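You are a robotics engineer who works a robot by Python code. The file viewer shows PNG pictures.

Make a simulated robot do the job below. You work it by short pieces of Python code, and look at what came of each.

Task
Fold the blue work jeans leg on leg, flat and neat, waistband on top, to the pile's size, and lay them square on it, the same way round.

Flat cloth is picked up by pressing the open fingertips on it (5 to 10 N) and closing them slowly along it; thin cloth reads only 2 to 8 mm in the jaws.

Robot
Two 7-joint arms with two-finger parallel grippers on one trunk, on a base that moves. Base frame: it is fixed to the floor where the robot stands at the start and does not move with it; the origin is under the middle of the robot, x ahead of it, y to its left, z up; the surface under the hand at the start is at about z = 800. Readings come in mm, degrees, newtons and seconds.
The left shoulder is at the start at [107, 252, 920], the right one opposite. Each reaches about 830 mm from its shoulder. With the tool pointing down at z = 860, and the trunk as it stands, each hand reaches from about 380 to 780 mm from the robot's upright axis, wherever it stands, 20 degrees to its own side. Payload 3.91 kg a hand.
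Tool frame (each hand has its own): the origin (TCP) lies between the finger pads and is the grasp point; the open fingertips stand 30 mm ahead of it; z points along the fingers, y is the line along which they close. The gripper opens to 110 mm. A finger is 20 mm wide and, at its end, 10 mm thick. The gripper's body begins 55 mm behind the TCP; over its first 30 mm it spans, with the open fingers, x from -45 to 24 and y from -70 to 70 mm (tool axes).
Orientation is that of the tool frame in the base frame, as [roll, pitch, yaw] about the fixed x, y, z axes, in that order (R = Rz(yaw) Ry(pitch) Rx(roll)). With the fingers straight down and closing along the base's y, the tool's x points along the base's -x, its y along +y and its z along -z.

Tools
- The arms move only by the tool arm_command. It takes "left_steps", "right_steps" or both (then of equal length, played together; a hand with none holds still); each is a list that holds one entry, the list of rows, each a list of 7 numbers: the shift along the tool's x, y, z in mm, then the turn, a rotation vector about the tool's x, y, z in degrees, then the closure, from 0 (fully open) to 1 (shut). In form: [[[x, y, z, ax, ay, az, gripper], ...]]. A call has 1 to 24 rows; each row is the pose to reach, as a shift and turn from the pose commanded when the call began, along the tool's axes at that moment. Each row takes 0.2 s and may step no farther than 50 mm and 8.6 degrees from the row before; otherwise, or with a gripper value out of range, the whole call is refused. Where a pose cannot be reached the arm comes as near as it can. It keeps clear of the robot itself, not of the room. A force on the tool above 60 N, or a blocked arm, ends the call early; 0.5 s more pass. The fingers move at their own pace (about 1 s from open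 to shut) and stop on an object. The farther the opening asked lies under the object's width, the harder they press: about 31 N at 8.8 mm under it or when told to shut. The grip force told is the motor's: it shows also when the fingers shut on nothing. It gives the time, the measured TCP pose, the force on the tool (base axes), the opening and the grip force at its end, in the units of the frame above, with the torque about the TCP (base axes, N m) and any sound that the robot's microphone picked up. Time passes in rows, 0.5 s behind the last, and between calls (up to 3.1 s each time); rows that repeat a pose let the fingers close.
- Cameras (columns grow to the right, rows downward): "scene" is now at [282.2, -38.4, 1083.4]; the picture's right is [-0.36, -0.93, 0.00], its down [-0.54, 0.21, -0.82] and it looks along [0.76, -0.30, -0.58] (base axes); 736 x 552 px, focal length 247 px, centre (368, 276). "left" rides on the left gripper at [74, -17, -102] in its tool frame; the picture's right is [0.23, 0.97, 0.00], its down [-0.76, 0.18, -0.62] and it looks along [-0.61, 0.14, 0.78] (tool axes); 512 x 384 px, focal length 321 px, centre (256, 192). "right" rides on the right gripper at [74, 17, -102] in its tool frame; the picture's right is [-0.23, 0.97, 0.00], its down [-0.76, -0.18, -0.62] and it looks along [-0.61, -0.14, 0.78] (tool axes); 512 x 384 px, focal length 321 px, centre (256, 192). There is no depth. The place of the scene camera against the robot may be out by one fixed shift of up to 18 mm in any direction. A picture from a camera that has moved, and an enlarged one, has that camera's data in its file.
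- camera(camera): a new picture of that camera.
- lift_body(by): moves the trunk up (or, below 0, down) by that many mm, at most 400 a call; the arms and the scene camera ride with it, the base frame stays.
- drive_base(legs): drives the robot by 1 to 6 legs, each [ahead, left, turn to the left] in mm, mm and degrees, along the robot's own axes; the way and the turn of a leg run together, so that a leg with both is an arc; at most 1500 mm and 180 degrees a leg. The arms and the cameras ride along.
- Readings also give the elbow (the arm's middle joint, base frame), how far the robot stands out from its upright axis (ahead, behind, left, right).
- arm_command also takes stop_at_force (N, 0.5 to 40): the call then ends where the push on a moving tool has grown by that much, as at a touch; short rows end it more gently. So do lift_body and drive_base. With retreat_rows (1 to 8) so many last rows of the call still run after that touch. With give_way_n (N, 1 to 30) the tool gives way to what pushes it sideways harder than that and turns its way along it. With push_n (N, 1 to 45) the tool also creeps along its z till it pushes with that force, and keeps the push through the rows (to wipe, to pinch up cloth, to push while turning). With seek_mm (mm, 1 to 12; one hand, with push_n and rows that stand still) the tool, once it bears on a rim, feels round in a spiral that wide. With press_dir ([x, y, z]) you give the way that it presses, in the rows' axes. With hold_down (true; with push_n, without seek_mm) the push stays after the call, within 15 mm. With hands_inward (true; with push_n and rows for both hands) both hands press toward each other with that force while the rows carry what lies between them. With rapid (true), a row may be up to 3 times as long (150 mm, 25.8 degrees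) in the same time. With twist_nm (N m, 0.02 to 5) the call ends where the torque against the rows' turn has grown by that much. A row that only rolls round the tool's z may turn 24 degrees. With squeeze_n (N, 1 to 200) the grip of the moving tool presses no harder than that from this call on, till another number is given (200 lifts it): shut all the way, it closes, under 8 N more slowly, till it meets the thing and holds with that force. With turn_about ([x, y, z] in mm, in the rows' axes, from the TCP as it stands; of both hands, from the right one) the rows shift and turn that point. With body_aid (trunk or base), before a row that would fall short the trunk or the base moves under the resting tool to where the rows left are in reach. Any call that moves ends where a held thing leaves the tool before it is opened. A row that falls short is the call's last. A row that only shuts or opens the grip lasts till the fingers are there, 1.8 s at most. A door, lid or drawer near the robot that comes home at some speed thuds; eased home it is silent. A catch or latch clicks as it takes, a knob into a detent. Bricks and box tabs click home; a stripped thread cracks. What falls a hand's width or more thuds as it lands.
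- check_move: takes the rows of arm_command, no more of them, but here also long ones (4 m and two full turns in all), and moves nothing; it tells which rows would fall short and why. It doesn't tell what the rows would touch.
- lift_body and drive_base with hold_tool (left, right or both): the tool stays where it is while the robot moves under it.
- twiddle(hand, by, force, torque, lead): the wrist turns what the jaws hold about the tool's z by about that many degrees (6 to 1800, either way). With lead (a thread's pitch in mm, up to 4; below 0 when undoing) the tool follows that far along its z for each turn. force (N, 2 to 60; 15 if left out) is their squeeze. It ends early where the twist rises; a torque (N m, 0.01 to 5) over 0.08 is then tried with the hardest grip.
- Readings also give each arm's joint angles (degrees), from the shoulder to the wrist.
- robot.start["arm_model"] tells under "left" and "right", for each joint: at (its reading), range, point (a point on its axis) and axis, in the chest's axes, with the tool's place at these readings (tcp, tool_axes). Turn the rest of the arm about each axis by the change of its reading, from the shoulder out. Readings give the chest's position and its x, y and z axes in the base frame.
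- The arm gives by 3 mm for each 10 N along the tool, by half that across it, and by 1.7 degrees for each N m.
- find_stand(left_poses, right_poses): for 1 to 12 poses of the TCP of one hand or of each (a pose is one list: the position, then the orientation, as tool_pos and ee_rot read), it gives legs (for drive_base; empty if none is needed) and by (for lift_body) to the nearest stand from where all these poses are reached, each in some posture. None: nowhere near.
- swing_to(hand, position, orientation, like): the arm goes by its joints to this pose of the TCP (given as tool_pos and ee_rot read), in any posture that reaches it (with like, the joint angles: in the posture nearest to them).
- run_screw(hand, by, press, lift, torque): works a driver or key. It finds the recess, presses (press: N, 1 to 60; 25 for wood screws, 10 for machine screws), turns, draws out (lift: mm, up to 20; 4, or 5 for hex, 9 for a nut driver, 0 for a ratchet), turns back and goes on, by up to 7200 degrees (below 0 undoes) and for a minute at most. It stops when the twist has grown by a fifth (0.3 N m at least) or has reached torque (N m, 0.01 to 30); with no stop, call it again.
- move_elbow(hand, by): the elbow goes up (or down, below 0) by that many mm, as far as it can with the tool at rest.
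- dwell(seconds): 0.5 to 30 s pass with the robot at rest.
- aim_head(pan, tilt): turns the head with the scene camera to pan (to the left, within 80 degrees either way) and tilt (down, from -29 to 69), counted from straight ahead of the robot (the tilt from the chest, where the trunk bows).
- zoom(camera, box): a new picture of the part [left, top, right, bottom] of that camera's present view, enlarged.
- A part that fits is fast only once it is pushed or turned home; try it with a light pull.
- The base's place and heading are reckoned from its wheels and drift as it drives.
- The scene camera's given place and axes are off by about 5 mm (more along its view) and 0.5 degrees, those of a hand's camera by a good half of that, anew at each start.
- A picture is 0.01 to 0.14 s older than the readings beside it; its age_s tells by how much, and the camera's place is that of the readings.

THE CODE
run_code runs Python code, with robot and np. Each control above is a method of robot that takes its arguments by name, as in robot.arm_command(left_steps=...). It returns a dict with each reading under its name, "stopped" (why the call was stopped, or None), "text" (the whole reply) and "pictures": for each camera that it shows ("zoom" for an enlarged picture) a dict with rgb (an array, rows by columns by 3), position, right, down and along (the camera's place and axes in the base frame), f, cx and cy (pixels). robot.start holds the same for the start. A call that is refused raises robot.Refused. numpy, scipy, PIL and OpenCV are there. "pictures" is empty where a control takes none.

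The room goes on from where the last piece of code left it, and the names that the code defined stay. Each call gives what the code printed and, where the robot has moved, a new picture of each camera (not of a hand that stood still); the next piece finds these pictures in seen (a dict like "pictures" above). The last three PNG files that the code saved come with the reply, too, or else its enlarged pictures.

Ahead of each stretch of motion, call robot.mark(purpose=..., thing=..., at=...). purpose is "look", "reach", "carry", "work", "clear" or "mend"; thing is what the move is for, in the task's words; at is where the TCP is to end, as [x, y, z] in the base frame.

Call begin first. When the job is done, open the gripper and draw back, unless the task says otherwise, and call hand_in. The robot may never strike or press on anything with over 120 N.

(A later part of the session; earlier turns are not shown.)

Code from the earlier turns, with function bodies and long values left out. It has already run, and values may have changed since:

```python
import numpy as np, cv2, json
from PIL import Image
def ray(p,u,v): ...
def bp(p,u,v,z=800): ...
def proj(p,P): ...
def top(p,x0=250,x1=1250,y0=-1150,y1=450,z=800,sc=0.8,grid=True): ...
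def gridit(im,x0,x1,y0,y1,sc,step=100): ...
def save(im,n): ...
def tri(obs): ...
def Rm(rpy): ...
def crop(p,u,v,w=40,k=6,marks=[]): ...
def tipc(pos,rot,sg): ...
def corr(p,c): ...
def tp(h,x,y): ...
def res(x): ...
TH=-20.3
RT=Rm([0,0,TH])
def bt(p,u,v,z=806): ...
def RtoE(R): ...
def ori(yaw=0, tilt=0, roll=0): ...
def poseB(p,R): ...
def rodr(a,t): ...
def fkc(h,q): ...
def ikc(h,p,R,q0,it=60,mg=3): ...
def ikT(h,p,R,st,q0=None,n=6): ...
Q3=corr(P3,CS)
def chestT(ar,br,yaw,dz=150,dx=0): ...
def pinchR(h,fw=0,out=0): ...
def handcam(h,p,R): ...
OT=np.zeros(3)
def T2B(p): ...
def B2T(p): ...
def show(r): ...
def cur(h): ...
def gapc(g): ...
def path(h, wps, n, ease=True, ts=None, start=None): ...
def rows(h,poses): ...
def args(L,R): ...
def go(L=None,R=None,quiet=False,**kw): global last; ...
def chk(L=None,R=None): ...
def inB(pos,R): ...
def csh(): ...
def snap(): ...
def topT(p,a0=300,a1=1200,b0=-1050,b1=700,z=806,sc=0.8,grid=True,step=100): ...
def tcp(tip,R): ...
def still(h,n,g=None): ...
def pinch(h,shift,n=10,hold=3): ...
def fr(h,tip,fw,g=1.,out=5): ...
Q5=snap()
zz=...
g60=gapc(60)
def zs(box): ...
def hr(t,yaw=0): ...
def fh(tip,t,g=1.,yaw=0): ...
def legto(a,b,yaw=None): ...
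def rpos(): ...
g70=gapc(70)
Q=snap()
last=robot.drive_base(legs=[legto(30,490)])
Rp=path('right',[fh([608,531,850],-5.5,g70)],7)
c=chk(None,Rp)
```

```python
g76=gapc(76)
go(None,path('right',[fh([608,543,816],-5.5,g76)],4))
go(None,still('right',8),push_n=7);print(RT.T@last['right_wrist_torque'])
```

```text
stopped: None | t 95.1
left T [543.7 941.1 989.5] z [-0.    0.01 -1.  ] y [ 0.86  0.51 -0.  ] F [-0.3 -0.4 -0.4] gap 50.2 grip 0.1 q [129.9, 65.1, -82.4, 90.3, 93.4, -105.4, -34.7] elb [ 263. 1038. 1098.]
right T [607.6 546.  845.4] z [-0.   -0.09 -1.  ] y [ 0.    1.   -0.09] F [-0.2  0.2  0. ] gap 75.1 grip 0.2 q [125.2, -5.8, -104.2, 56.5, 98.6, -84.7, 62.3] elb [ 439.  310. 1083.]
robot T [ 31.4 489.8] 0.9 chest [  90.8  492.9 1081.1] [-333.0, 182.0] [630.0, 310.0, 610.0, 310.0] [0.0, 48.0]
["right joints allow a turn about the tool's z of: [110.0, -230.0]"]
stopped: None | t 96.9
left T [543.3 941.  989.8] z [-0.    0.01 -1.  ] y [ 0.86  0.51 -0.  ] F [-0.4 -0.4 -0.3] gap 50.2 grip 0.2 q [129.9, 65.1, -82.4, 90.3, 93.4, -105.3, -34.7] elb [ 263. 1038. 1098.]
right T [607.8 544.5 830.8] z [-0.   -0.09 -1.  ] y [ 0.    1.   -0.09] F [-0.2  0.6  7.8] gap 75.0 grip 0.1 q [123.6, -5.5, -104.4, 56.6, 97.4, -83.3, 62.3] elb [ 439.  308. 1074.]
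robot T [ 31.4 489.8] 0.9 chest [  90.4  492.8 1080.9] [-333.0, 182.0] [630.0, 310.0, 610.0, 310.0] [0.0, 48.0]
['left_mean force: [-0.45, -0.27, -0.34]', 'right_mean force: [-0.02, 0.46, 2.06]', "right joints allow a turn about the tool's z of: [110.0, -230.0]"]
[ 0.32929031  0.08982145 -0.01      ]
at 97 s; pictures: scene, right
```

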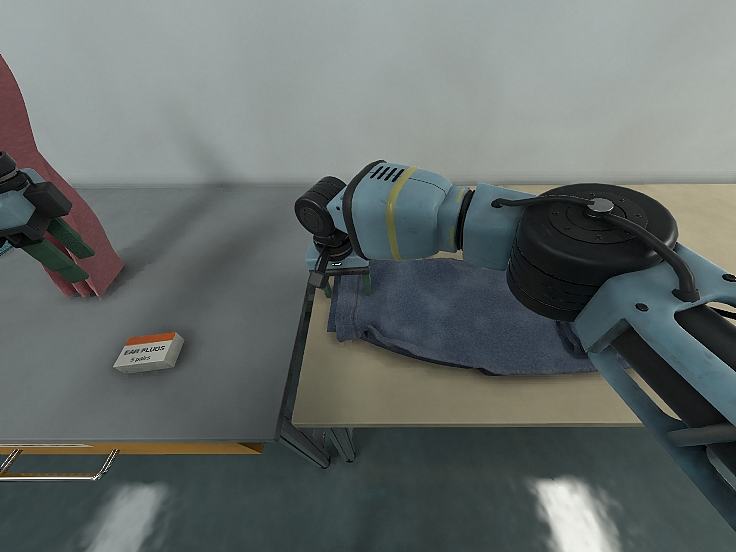

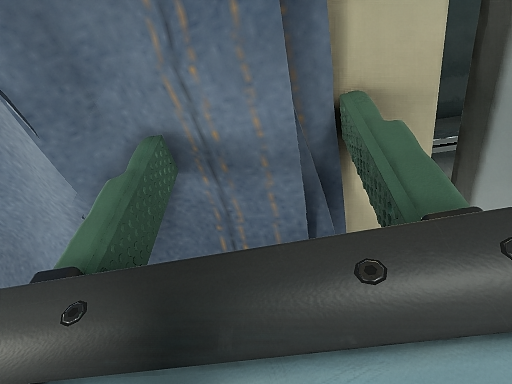

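```python
robot.mark(purpose="work",thing="waistband",at=T2B([608,513,833]).round(0).tolist())
go(None,pinch('right',[0,-31,0],n=14),push_n=7);print(RT.T@last['right_wrist_torque'])
zz([[280,240,440,360]])
```

```text
stopped: None | t 100.5
left T [543.2 941.2 989.9] z [-0.    0.01 -1.  ] y [ 0.86  0.51 -0.  ] F [-0.3 -0.6 -0.3] gap 50.2 grip 0.0 q [129.9, 65.1, -82.4, 90.3, 93.4, -105.4, -34.7] elb [ 263. 1038. 1098.]
right T [607.2 514.  832.2] z [ 0.01 -0.1  -1.  ] y [ 0.   1.  -0.1] F [-0.3  2.1  7.9] gap 10.3 grip 29.5 q [124.4, 0.0, -104.4, 63.6, 96.1, -83.2, 63.8] elb [ 445.  276. 1078.]
robot T [ 31.4 489.8] 0.9 chest [  90.4  492.9 1080.9] [-333.0, 182.0] [620.0, 310.0, 610.0, 310.0] [0.0, 48.0]
['left_mean force: [-0.51, -0.44, -0.36]', 'right_mean force: [-0.23, 2.07, 6.8]', "right joints allow a turn about the tool's z of: [110.0, -230.0]"]
[-0.07259094 -0.00552772  0.        ]
at 101 s; pictures: scene, right, z.png
```

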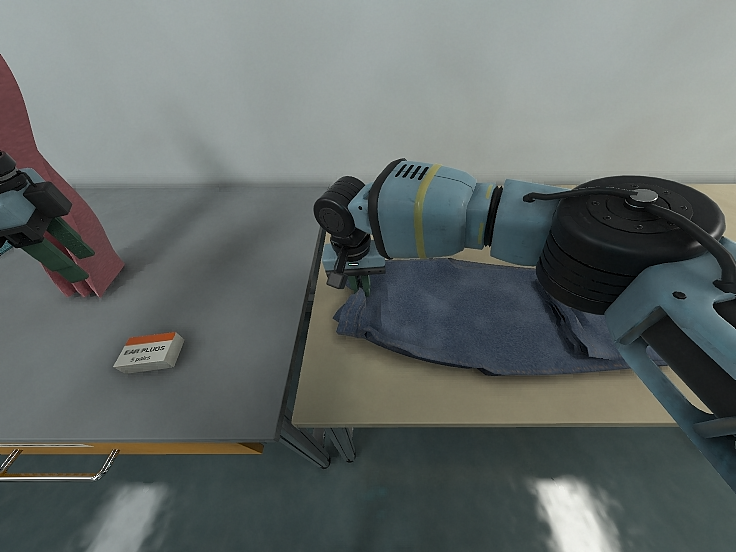

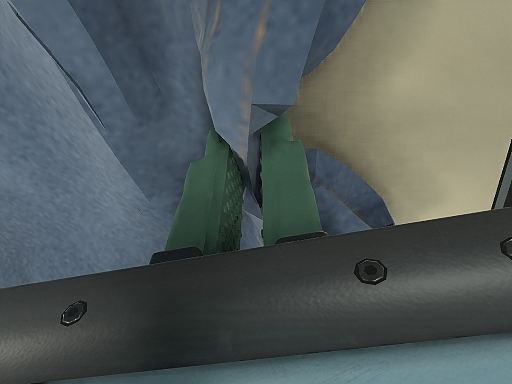

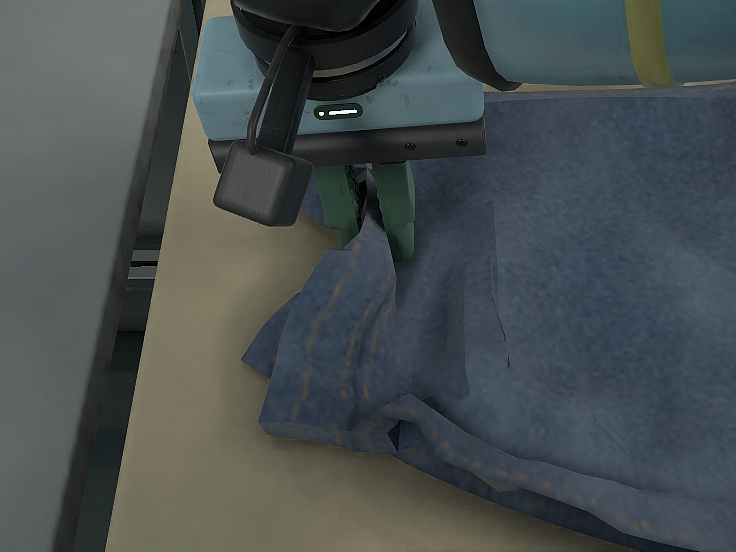

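```python
robot.mark(purpose="work",thing="waistband",at=T2B([608,370,1045]).round(0).tolist())
Rp=path('right',[fh([608,503,865],0),fh([608,462,955],10),fh([608,380,1020],25)],14)
c=chk(None,Rp)
if 'every row' in c['text']:
    go(None,Rp)
```

```text
every row is in reach
stopped: None | t 103.8
left T [543.9 941.1 989.7] z [-0.    0.01 -1.  ] y [ 0.86  0.51 -0.  ] F [-0.3 -0.5 -0.5] gap 50.2 grip 0.0 q [130.0, 65.1, -82.3, 90.2, 93.4, -105.4, -34.7] elb [ 263. 1038. 1098.]
right T [ 609.2  366.3 1043.9] z [-0.    0.42 -0.91] y [0.   0.91 0.42] F [-0.3 -0.1 -2.2] gap 9.6 grip 27.5 q [133.7, 35.3, -82.9, 82.8, 113.9, -85.6, 51.9] elb [ 398.   78. 1133.]
robot T [ 31.4 489.8] 0.9 chest [  91.   492.8 1080.4] [-333.0, 182.0] [620.0, 310.0, 610.0, 490.0] [0.0, 48.0]
["right joints allow a turn about the tool's z of: [150.0, -220.0]"]
at 104 s; pictures: scene, right
```

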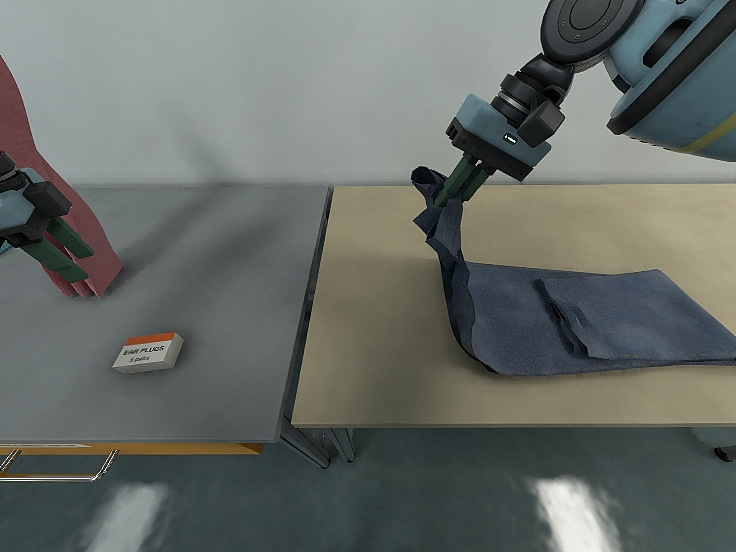

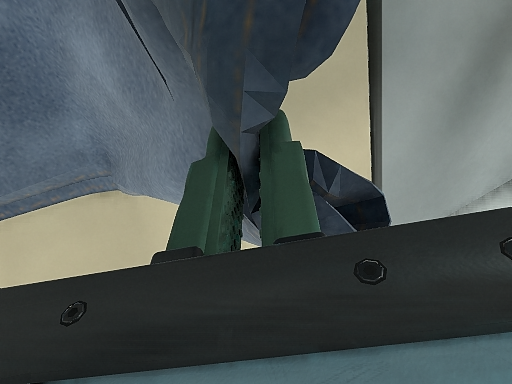

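```python
robot.mark(purpose="work",thing="waistband",at=T2B([608,-20,1044]).round(0).tolist())
last=robot.drive_base(legs=[legto(31,100)]);show(last)
Q=snap();save(topT(Q,z=814,a0=350,a1=850,b0=-400,b1=650,sc=1.3,step=50),'a.png')
```

```text
stopped: None | t 108.6
left T [542.1 563.1 989.7] z [-0.    0.01 -1.  ] y [0.85 0.52 0.  ] F [-0.3 -0.4 -0.5] gap 50.2 grip 0.1 q [130.0, 65.1, -82.3, 90.2, 93.4, -105.4, -34.7] elb [ 260.  656. 1098.]
right T [ 615.2  -10.7 1043.6] z [-0.01  0.43 -0.9 ] y [-0.01  0.9   0.43] F [-0.3  0.8 -2.3] gap 9.6 grip 27.6 q [133.5, 35.4, -82.8, 82.9, 113.9, -85.4, 51.8] elb [ 407. -302. 1132.]
robot T [ 35.9 103.6] 1.5 chest [  95.1  109.3 1080.2] [-333.0, 181.0] [620.0, 310.0, 610.0, 490.0] [0.0, 48.0]
at 109 s; pictures: scene, right, left, a.png
```

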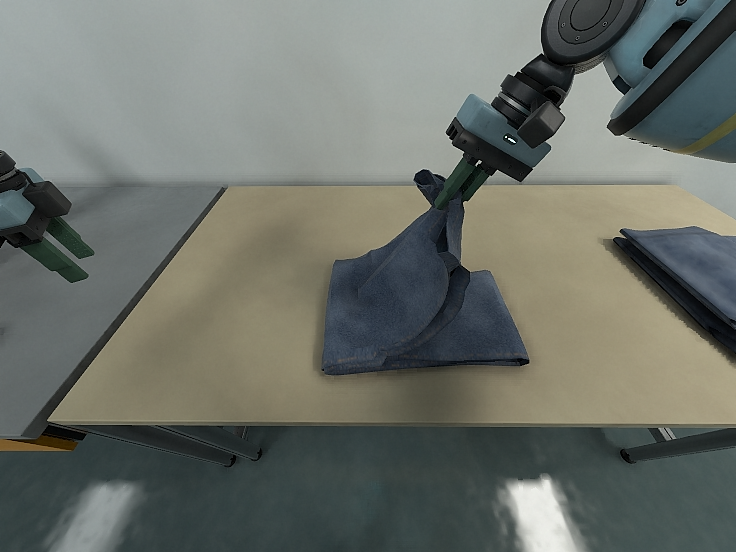

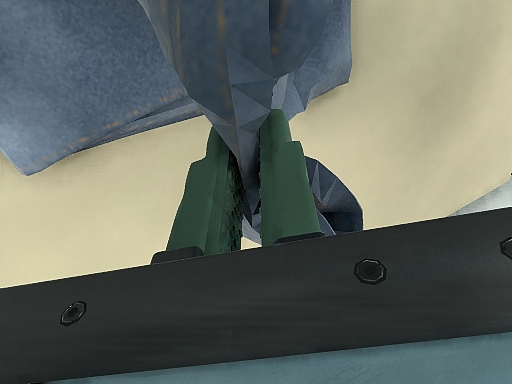

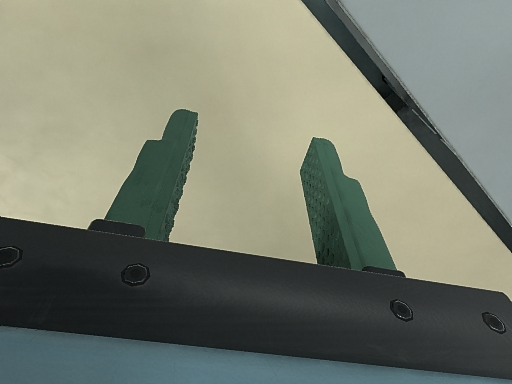

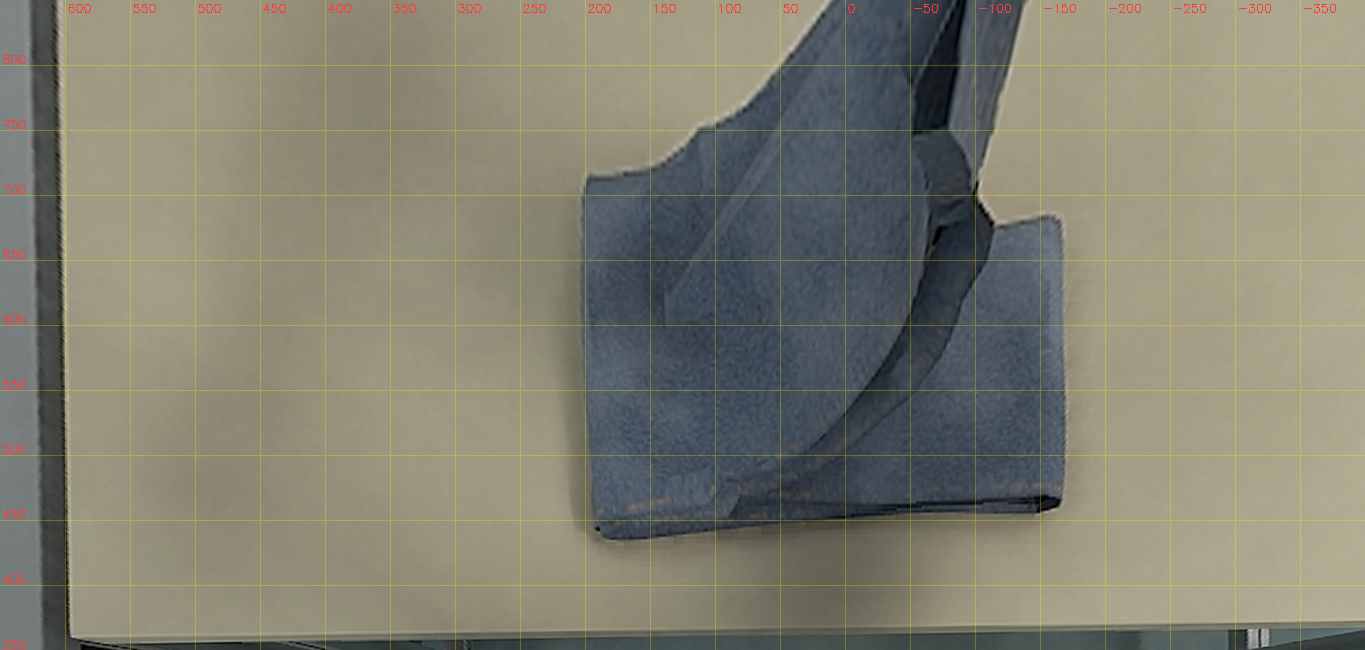

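```python
robot.mark(purpose="work",thing="waistband",at=T2B([614,-140,885]).round(0).tolist())
Rp=path('right',[fh([614,-52,972],45),fh([614,-94,915],62),fh([614,-110,874],66)],14)
c=chk(None,Rp)
if 'every row' in c['text']:
    go(None,Rp)
    Q=snap();save(topT(Q,z=820,a0=350,a1=850,b0=-400,b1=350,sc=1.5,step=50),'a.png')
    zz([[300,210,560,405]])
```

```text
every row is in reach
stopped: None | t 113.1
left T [542.2 563.3 989.6] z [-0.    0.01 -1.  ] y [0.85 0.52 0.  ] F [-0.5 -0.3 -0.3] gap 50.2 grip 0.1 q [130.1, 65.1, -82.3, 90.2, 93.4, -105.5, -34.7] elb [ 261.  656. 1097.]
right T [ 614.2 -137.3  886.7] z [-0.    0.91 -0.41] y [0.   0.41 0.91] F [-0.1  0.7 -0.8] gap 9.4 grip 27.4 q [95.8, 56.4, -68.4, 78.9, 141.6, -68.8, 6.4] elb [ 319. -398.  988.]
robot T [ 36.  103.4] 1.5 chest [  95.3  109.3 1079.8] [-333.0, 181.0] [610.0, 310.0, 610.0, 580.0] [0.0, 48.0]
["right joints allow a turn about the tool's z of: [180.0, -190.0]"]
at 113 s; pictures: scene, right, a.png, z.png
```

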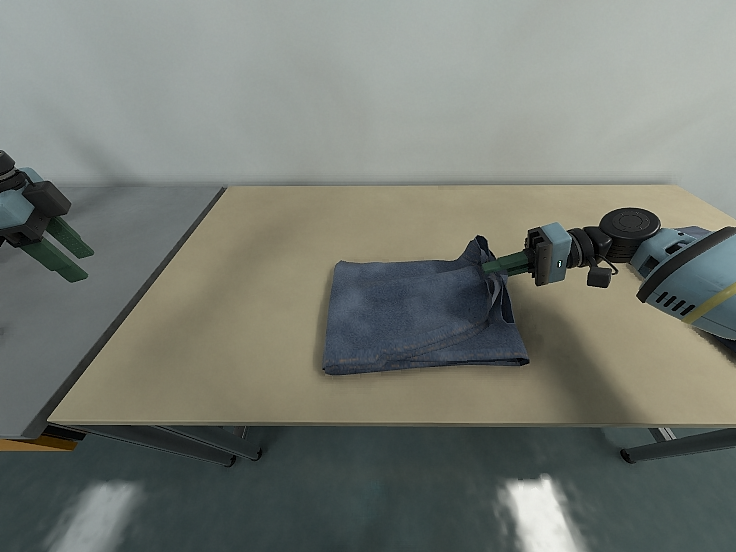

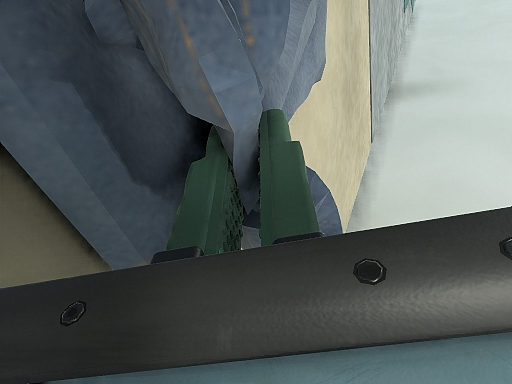

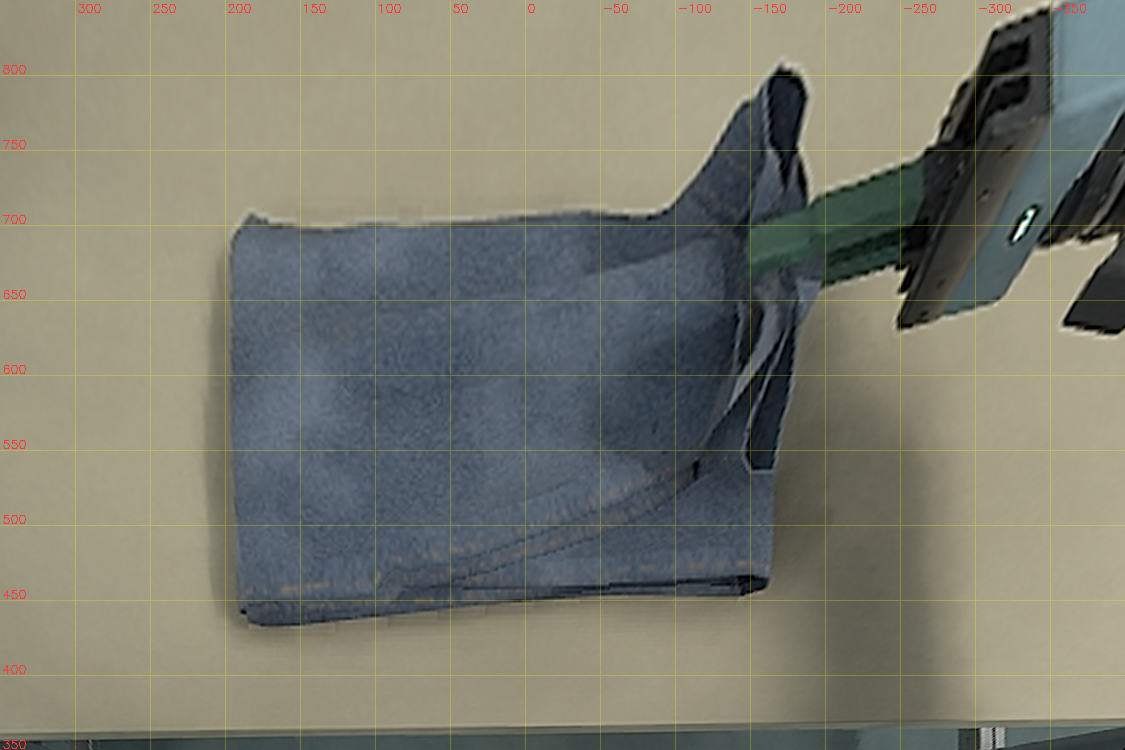

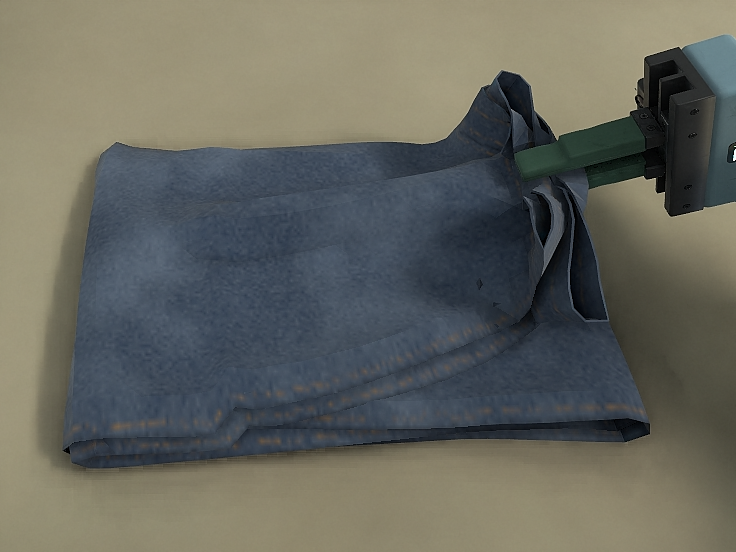

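```python
robot.mark(purpose="clear",thing="waistband",at=T2B([595,-260,925]).round(0).tolist())
Rp=path('right',[fh([614,-116,878],66,gapc(45)),fh([612,-180,886],62,g60),fh([595,-238,900],52,gapc(80))],13,ts=[0.3,0.66,1])
c=chk(None,Rp)
if 'every row' in c['text']:
    go(None,Rp)
```

```text
every row is in reach
stopped: None | t 116.7
left T [542.2 563.3 989.6] z [-0.    0.01 -1.  ] y [0.85 0.52 0.  ] F [-0.4 -0.5 -0.4] gap 50.2 grip 0.0 q [130.0, 65.1, -82.3, 90.3, 93.4, -105.4, -34.7] elb [ 260.  656. 1098.]
right T [ 594.4 -262.4  918. ] z [-0.    0.79 -0.62] y [0.   0.62 0.79] F [ 0.1  0.4 -0.1] gap 80.8 grip 0.0 q [103.1, 65.6, -68.5, 74.0, 133.0, -84.6, 7.0] elb [ 287. -429. 1028.]
robot T [ 35.9 103.5] 1.5 chest [  95.1  109.4 1080.4] [-333.0, 181.0] [590.0, 310.0, 610.0, 630.0] [0.0, 48.0]
["right joints allow a turn about the tool's z of: [170.0, -180.0]"]
at 117 s; pictures: scene, right
```

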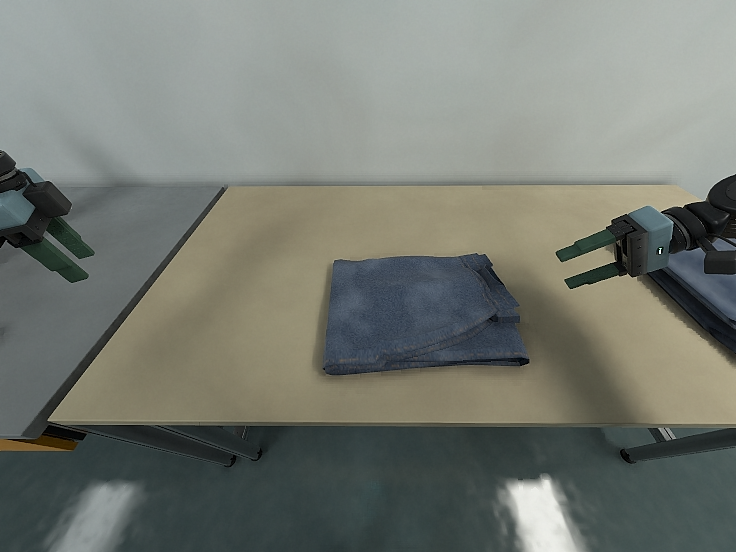

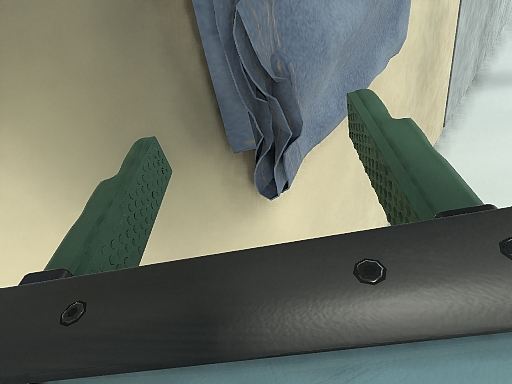

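```python
def register(Q,apply=True,useb=True):
    global RT,OT,TH
    im=Q['rgb'].astype(float);m=cv2.GaussianBlur((im[...,0]-im[...,2]).astype('f4'),(0,0),0.7)
    def samp(P):
        uv,w=proj(Q,P@RT.T+OT);ok=(w>0)&(uv[...,0]>2)&(uv[...,0]<733)&(uv[...,1]>2)&(uv[...,1]<549)
        return cv2.remap(m,uv[...,0].astype('f4')[None],uv[...,1].astype('f4')[None],cv2.INTER_LINEAR)[0],ok.all()
    def edge(p0,d,z):
        t=np.arange(-45,45,0.5);P=np.array([[p0[0]+d[0]*k,p0[1]+d[1]*k,z] for k in t]);v,ok=samp(P)
        if not ok or v[:20].mean()<22 or v[-20:].mean()>12:return None
        k=np.argmax(v<(v[:20].mean()+v[-20:].mean())/2);return P[k,:2]
    out={}
    for nm,pts,d in (('far',[(1102,b) for b in range(-900,560,40)],(1,0)),('near',[(368,b) for b in range(-900,560,40)],(-1,0)),('left',[(a,605) for a in range(420,1080,40)],(0,1)),('right',[(a,-965) for a in range(420,1080,40)],(0,-1))):
        e=[edge(p,d,800) for p in pts];e=np.array([x for x in e if x is not None])
        if len(e)>4:
            if d[0]: f=np.polyfit(e[:,1],e[:,0],1);print(nm,len(e),'a at b=0: %.1f'%f[1],'slope deg %.2f'%np.degrees(f[0]),'b range',e[:,1].min(),e[:,1].max())
            else: f=np.polyfit(e[:,0]-730,e[:,1],1);print(nm,len(e),'b at a=730: %.1f'%f[1],'slope deg %.2f'%np.degrees(f[0]))
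            out[nm]=f
    return out
print('Q3');register(Q3);print('Q5');register(Q5);print('now');Q=snap();o=register(Q)
Z=zs([305,225,545,405]);save(Z['rgb'],'z.png')
save(topT(Z,400,780,-230,250,820,2.2,step=20),'a.png')
ZR_=robot.zoom(camera='right',box=[140,0,440,225])['pictures']['zoom'];save(np.array(Image.fromarray(ZR_['rgb']).resize((1024,768))),'l.png')
```

```text
Q3
far 37 a at b=0: 1116.6 slope deg 0.16 b range -900.0 540.0
near 24 a at b=0: 367.7 slope deg -1.23 b range -540.0 500.0
left 6 b at a=730: 614.2 slope deg 0.32
right 7 b at a=730: -971.9 slope deg -0.72
Q5
far 37 a at b=0: 1111.4 slope deg 0.00 b range -900.0 540.0
near 22 a at b=0: 365.1 slope deg -0.06 b range -420.0 500.0
left 9 b at a=730: 612.7 slope deg 0.53
now
far 37 a at b=0: 1115.9 slope deg -0.66 b range -900.0 540.0
near 20 a at b=0: 366.6 slope deg -0.78 b range -380.0 500.0
left 17 b at a=730: 621.5 slope deg 1.12
at 117 s; pictures: z.png, a.png, l.png
```

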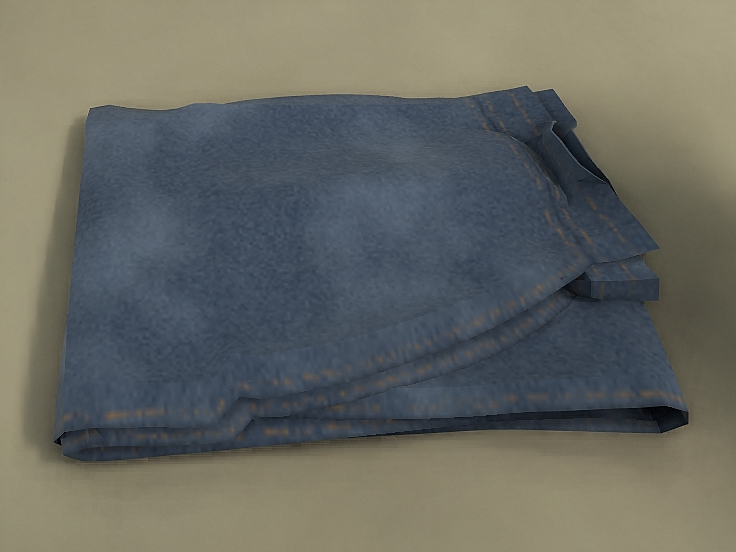

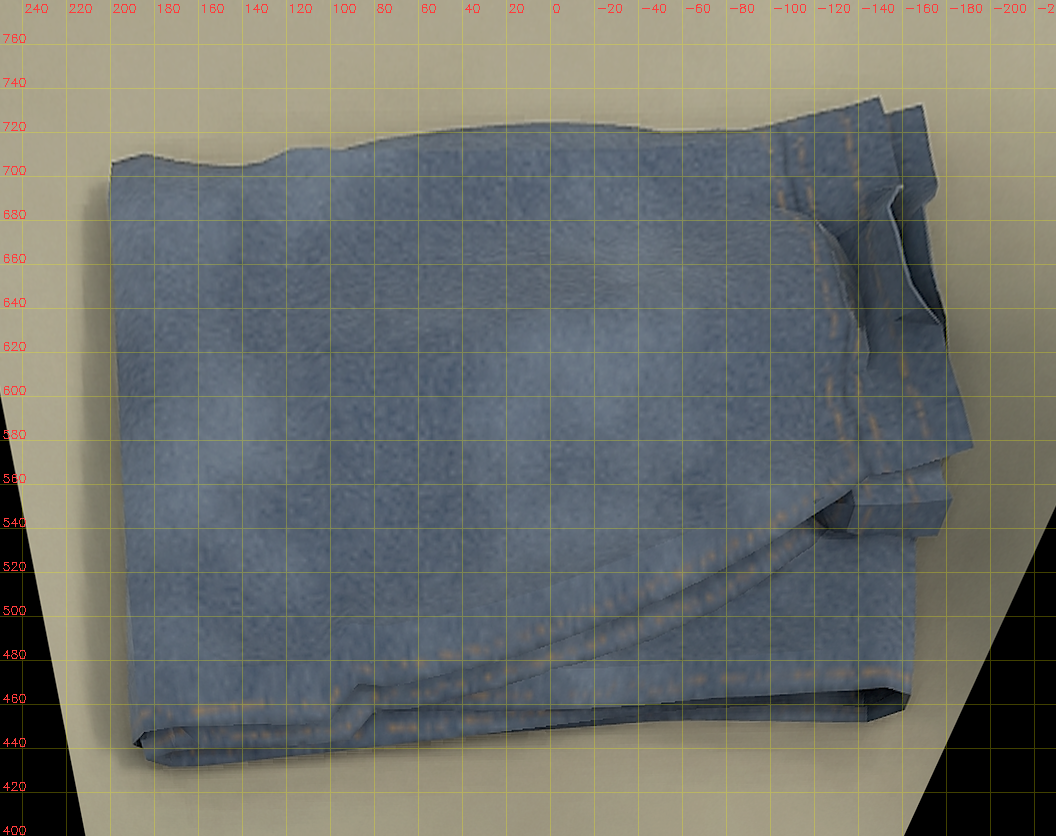

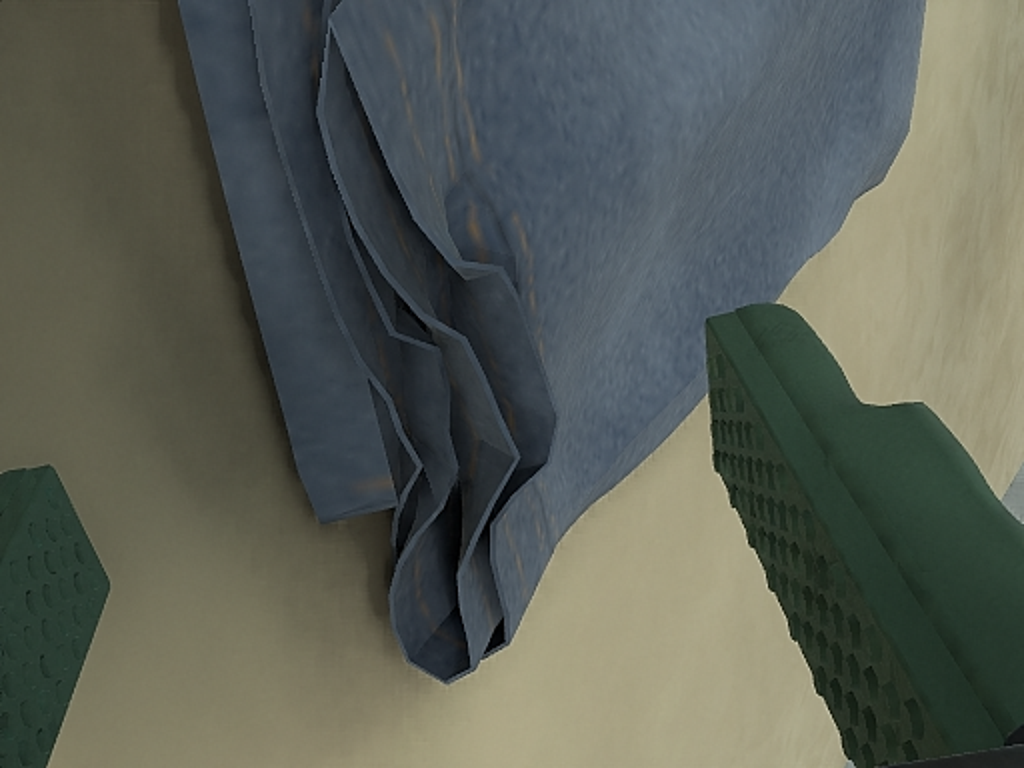

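```python
TH=-19.58;RT=Rm([0,0,TH]);OT=np.zeros(3)
register(Q)
def rz(u,v): return (u/2,v/2)
print(ZR_['rgb'].shape)
for nm,a_,b_ in (('top corner',(660,249),(330,20)),('raised',(553,122),(545,465)),('centre fold end',(552,90),(447,681))):
    X,e=tri([(Z,*a_),(ZR_,*rz(*b_))]);print(nm,B2T(X).round(0),e)
for z in (803,808,812): print([bt(ZR_,*rz(*q),z).tolist() for q in ((180,0),(318,521))])
def hand_R(h,phi,rot=0): return Rm([0,0,rot])@hr(phi if h=='right' else -phi)
def evalst(st,phi=58,q0=None):
    out={};tot=0
    for h,tips in (('left',[[465,-672,875],[465,-672,1000],[395,-672,905]]),('right',[[745,-650,875],[735,-650,1000],[815,-650,905]])):
        q=np.array([120,50,-85,90,120,-85,0.]);R=hand_R(h,phi,90);qs=[]
        for t in tips:
            q,e=ikT(h,tcp(t,R),R,st,q0=q);tot+=e;qs.append(q)
        A,c=chestT(*st);el=A@fkc(h,qs[0])[2][3]+c
        out[h]=(qs[0].round(0).tolist(),el.round(0).tolist())
    return tot,out
for yaw in (50,60,70,80):
    for a in (250,330,410,490):
        for b in (-1130,-1200):
            d=Rm([0,0,yaw]).T@(np.array([416,-914,0])-[a,b,0])
            e,o=evalst((a,b,yaw,150))
            if e<8: print(yaw,a,b,'leg',d[:2].round(0),round(e),o)
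```

```text
far 37 a at b=0: 1115.9 slope deg 0.05 b range -900.0 540.0
near 21 a at b=0: 366.5 slope deg -0.07 b range -380.0 540.0
left 17 b at a=730: 612.6 slope deg 0.50
(384, 512, 3)
top corner [ 550. -179.  848.] [array([1.9, 4.4]), array([5.7, 6.7])]
raised [ 658. -145.  851.] [array([0. , 2.4]), array([2.4, 2.3])]
centre fold end [ 719. -172.  825.] [array([-0.2,  3.6]), array([3.5, 3.4])]
[[542.0, -173.0, 803.0], [660.0, -182.0, 803.0]]
[[541.0, -177.0, 808.0], [656.0, -186.0, 808.0]]
[[541.0, -181.0, 812.0], [653.0, -189.0, 812.0]]
60 410 -1130 leg [190. 103.] 1 {'left': ([108.0, 84.0, -93.0, 139.0, 83.0, -22.0, 82.0], [-21.0, -718.0, 1050.0]), 'right': ([111.0, 20.0, -82.0, 50.0, 138.0, -89.0, -3.0], [901.0, -956.0, 1013.0])}
60 490 -1130 leg [150. 172.] 0 {'left': ([103.0, 100.0, -90.0, 140.0, 119.0, -24.0, 41.0], [8.0, -795.0, 1077.0]), 'right': ([110.0, 19.0, -82.0, 64.0, 136.0, -77.0, 6.0], [977.0, -955.0, 1005.0])}
70 330 -1130 leg [232.  -7.] 0 {'left': ([116.0, 51.0, -98.0, 126.0, 68.0, -24.0, 104.0], [-26.0, -672.0, 1041.0]), 'right': ([111.0, 39.0, -82.0, 51.0, 140.0, -94.0, -8.0], [861.0, -949.0, 1019.0])}
70 410 -1130 leg [205.  68.] 0 {'left': ([113.0, 67.0, -96.0, 132.0, 86.0, -24.0, 80.0], [-22.0, -722.0, 1041.0]), 'right': ([109.0, 40.0, -82.0, 69.0, 139.0, -81.0, 2.0], [946.0, -957.0, 1013.0])}
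70 490 -1130 leg [178. 143.] 0 {'left': ([106.0, 82.0, -89.0, 134.0, 111.0, -28.0, 51.0], [-1.0, -791.0, 1047.0]), 'right': ([109.0, 38.0, -82.0, 80.0, 136.0, -71.0, 10.0], [1016.0, -946.0, 1007.0])}
70 490 -1200 leg [243. 167.] 0 {'left': ([106.0, 76.0, -86.0, 119.0, 123.0, -34.0, 39.0], [20.0, -833.0, 1040.0]), 'right': ([111.0, 24.0, -81.0, 55.0, 137.0, -80.0, 4.0], [960.0, -957.0, 1010.0])}
80 330 -1130 leg [228. -47.] 0 {'left': ([120.0, 36.0, -102.0, 116.0, 81.0, -21.0, 92.0], [-23.0, -697.0, 1054.0]), 'right': ([108.0, 59.0, -82.0, 67.0, 143.0, -89.0, -6.0], [891.0, -954.0, 1025.0])}
80 410 -1130 leg [214.  32.] 0 {'left': ([116.0, 51.0, -97.0, 122.0, 95.0, -25.0, 73.0], [-19.0, -739.0, 1039.0]), 'right': ([107.0, 59.0, -81.0, 82.0, 141.0, -77.0, 3.0], [970.0, -955.0, 1022.0])}
80 410 -1200 leg [283.  44.] 0 {'left': ([112.0, 47.0, -91.0, 107.0, 113.0, -32.0, 52.0], [-1.0, -799.0, 1025.0]), 'right': ([109.0, 45.0, -81.0, 60.0, 140.0, -84.0, -1.0], [927.0, -957.0, 1018.0])}
80 490 -1130 leg [200. 110.] 0 {'left': ([109.0, 65.0, -90.0, 126.0, 111.0, -31.0, 52.0], [-1.0, -798.0, 1031.0]), 'right': ([107.0, 55.0, -81.0, 92.0, 138.0, -66.0, 11.0], [1041.0, -938.0, 1016.0])}
80 490 -1200 leg [269. 123.] 0 {'left': ([108.0, 59.0, -86.0, 110.0, 122.0, -38.0, 40.0], [24.0, -843.0, 1023.0]), 'right': ([109.0, 43.0, -81.0, 72.0, 138.0, -73.0, 7.0], [1000.0, -950.0, 1012.0])}
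at 117 s; pictures: none, as the robot has not moved
```

```python
def low(h,a,b,z,phi,gap,rot=0,g=None):
    # pose that puts the pad-side tip edge of the lower finger at (a,b,z)
    R=hand_R(h,phi,rot);up=R[:,1]*(1 if h=='right' else -1)
    return (np.array([a,b,z])+(gap/2+2)*up-30*R[:,2],R,gapc(gap) if g is None else g)
def Eof(h):
    p,R=cur(h);up=R[:,1]*(1 if h=='right' else -1);return p+30*R[:,2]-(last[h+'_finger_gap']/2+2)*up
robot.mark(purpose="reach",thing="folded jeans",at=T2B([595,-175,850]).round(0).tolist())
Lp=path('left',[low('left',565,300,880,35,80),low('left',570,216,820,45,80)],16)
Rp=path('right',[low('right',595,-208,818,45,80)],16)
c=chk(Lp,Rp)
if 'every row' in c['text']:
    go(Lp,Rp);print(Eof('left'),Eof('right'))
```

```text
every row is in reach
stopped: None | t 120.2
left T [570.4 206.8 870.6] z [-0.   -0.71 -0.71] y [ 0.01  0.71 -0.71] F [-0.1 -1.1 -0.8] gap 79.1 grip 0.1 q [107.2, 42.8, -81.1, 97.8, 110.2, -55.9, 43.2] elb [ 362.  569. 1009.]
right T [ 596.1 -199.4  868.6] z [ 0.01  0.71 -0.7 ] y [-0.    0.7   0.71] F [-0.1  0.3 -0.1] gap 80.8 grip 0.0 q [102.2, 61.6, -73.6, 83.4, 124.4, -73.2, 14.0] elb [ 299. -419. 1017.]
robot T [ 37.2 103. ] 0.8 chest [  96.5  107.8 1081.2] [-333.0, 181.0] [600.0, 310.0, 530.0, 600.0] [0.0, 48.0]
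["left joints allow a turn about the tool's z of: [220.0, -160.0]", "right joints allow a turn about the tool's z of: [160.0, -190.0]"]
[570.58527131 214.97133831 820.00681804] [ 596.43611535 -207.95760854  817.37642278]
at 120 s; pictures: scene, right, left
```

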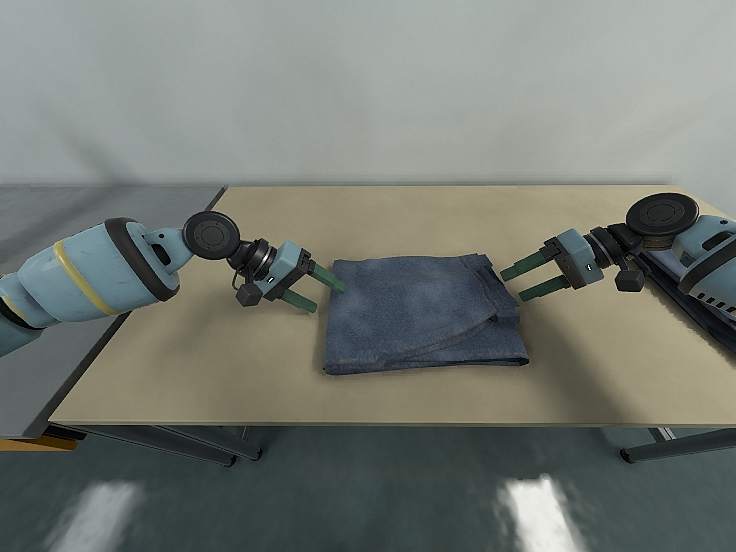

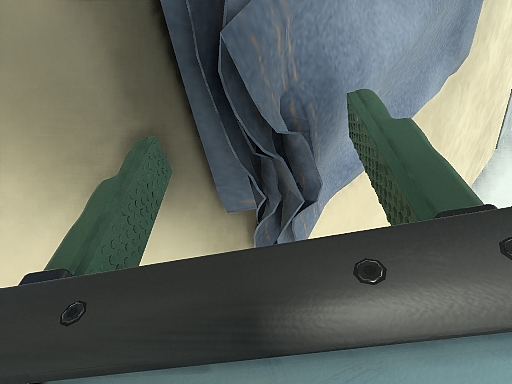

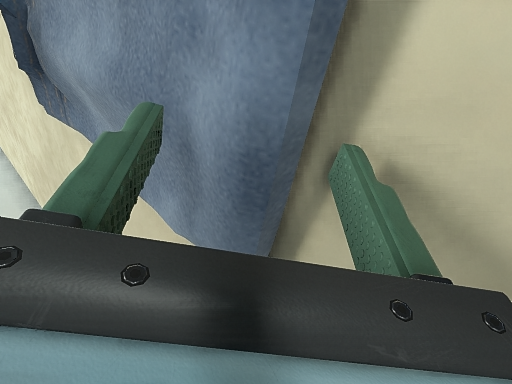

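```python
go(still('left',11),still('right',11),push_n=4);print(Eof('left'),Eof('right'))
```

```text
stopped: None | t 122.8
left T [570.2 196.6 860.7] z [ 0.   -0.7  -0.71] y [ 0.    0.71 -0.7 ] F [-1.2  2.3  3.9] gap 79.0 grip 0.1 q [106.5, 41.2, -81.8, 97.3, 108.5, -54.8, 44.3] elb [ 367.  561. 1004.]
right T [ 595.7 -184.9  855.3] z [ 0.01  0.71 -0.7 ] y [-0.    0.7   0.71] F [-0.1  0.6 -0.2] gap 80.8 grip 0.0 q [100.8, 60.4, -73.7, 84.2, 123.4, -70.9, 14.6] elb [ 303. -416. 1011.]
robot T [ 37.2 103. ] 0.8 chest [  96.   108.1 1081.2] [-333.0, 181.0] [600.0, 310.0, 520.0, 600.0] [0.0, 48.0]
['left_mean force: [-0.49, 0.28, 1.01]', 'right_mean force: [0.17, 0.34, -0.05]', "left joints allow a turn about the tool's z of: [220.0, -160.0]", "right joints allow a turn about the tool's z of: [160.0, -190.0]"]
[570.38189895 205.03810372 810.20017459] [ 596.05120717 -193.44754838  804.07642278]
at 123 s; pictures: scene, right, left
```

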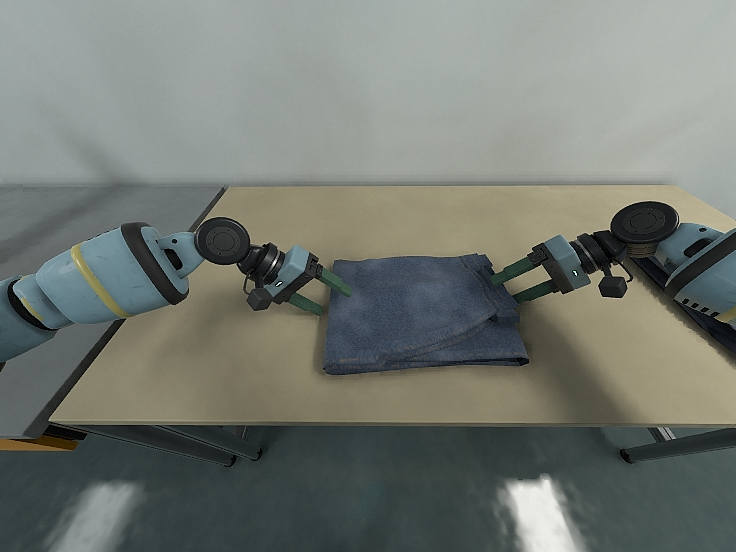

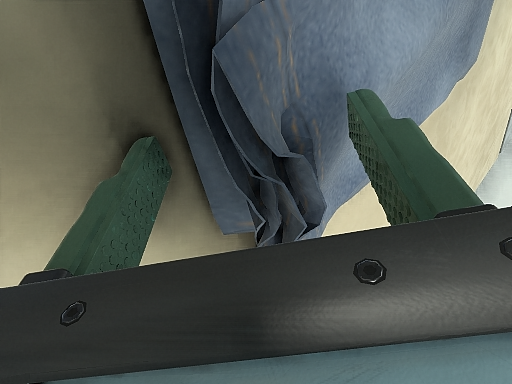

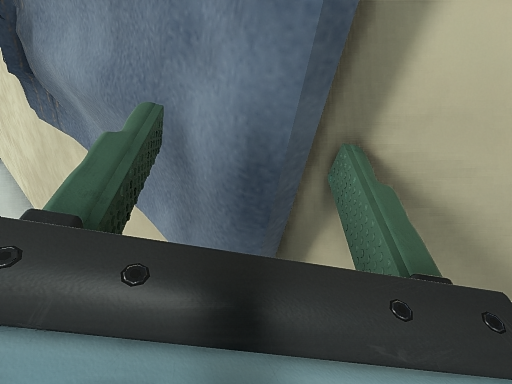

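```python
go(None,still('right',4),push_n=4,quiet=True);print(Eof('right'),RT.T@last['right_ft_force'])
EL=Eof('left');ER=Eof('right')
if last['right_ft_force'][2]>1.5:
    robot.mark(purpose="work",thing="folded jeans",at=T2B([595,-160,853]).round(0).tolist())
    go(path('left',[low('left',570,180,EL[2]+0.6,45,79)],7),path('right',[low('right',596,-171,ER[2]+0.6,45,80.8)],7));print(Eof('left'),Eof('right'))
    zz([[270,240,390,330],[460,240,580,330]])
```

```text
[ 595.72803947 -192.92034111  803.40879629] [ 0.2117969  -2.68423957  3.6       ]
stopped: None | t 125.5
left T [569.3 171.9 860.5] z [ 0.   -0.7  -0.71] y [-0.    0.71 -0.7 ] F [0.  2.7 2.5] gap 79.2 grip 0.4 q [106.7, 38.1, -82.2, 96.8, 106.6, -53.7, 47.5] elb [ 377.  547. 1002.]
right T [ 596.1 -161.6  854.3] z [ 0.    0.7  -0.71] y [0.   0.71 0.7 ] F [-0.6 -4.2  4. ] gap 80.8 grip 0.3 q [101.0, 58.6, -73.9, 86.1, 121.5, -69.4, 18.5] elb [ 310. -410. 1008.]
robot T [ 37.2 103. ] 0.8 chest [  96.   107.9 1081.3] [-333.0, 181.0] [600.0, 310.0, 500.0, 590.0] [0.0, 48.0]
["left joints allow a turn about the tool's z of: [220.0, -160.0]", "right joints allow a turn about the tool's z of: [160.0, -190.0]"]
[569.29148168 180.30737214 809.90009477] [ 596.00855259 -170.60649539  803.15215829]
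at 126 s; pictures: scene, right, left, z.png
```

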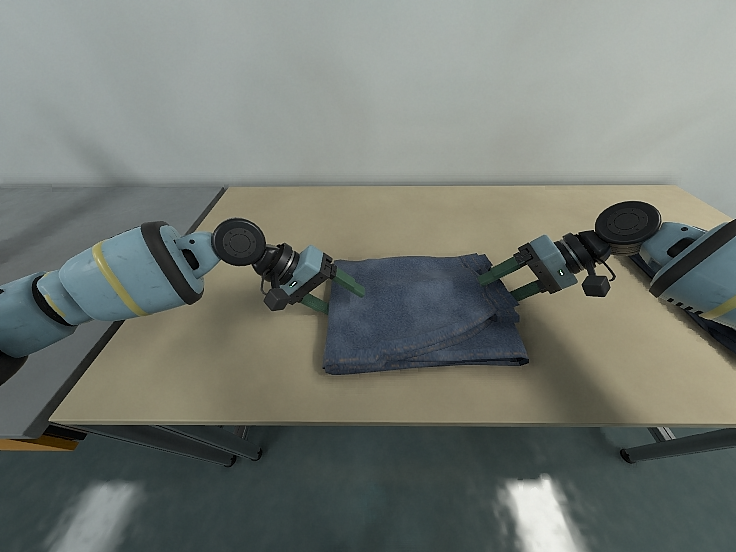

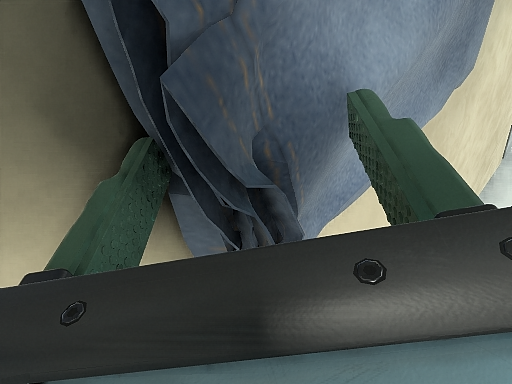

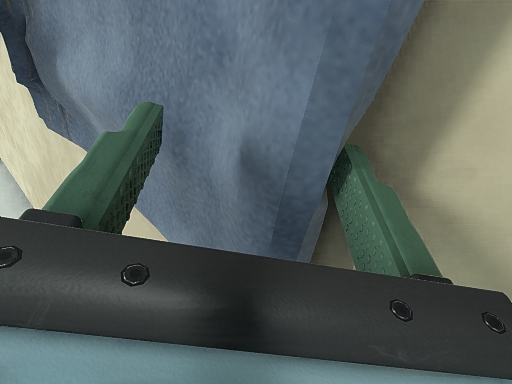

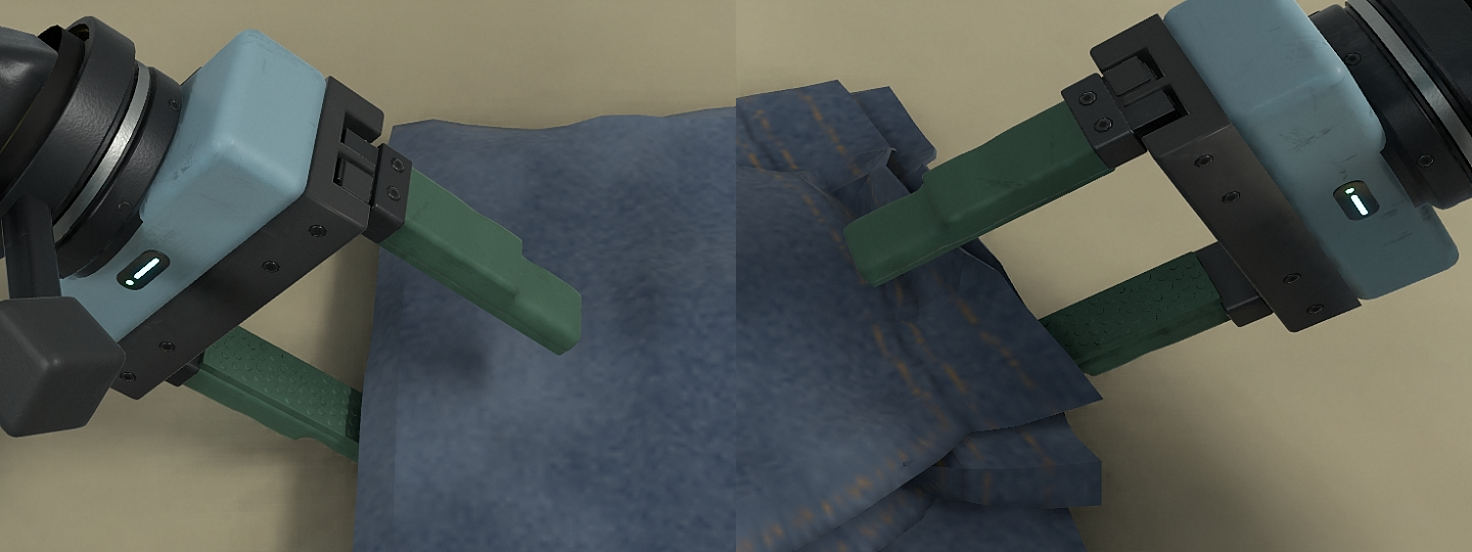

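```python
def zh(bl=[270,90,410,225],br=[100,90,240,225]):
    save(np.hstack([np.array(Image.fromarray(np.clip((robot.zoom(camera=h,box=b)['pictures']['zoom']['rgb']/255.)**0.6*255,0,255).astype('u1')).resize((800,600))) for h,b in (('left',bl),('right',br))]),'h.png')
zh()
```

```text
at 126 s; pictures: h.png
```

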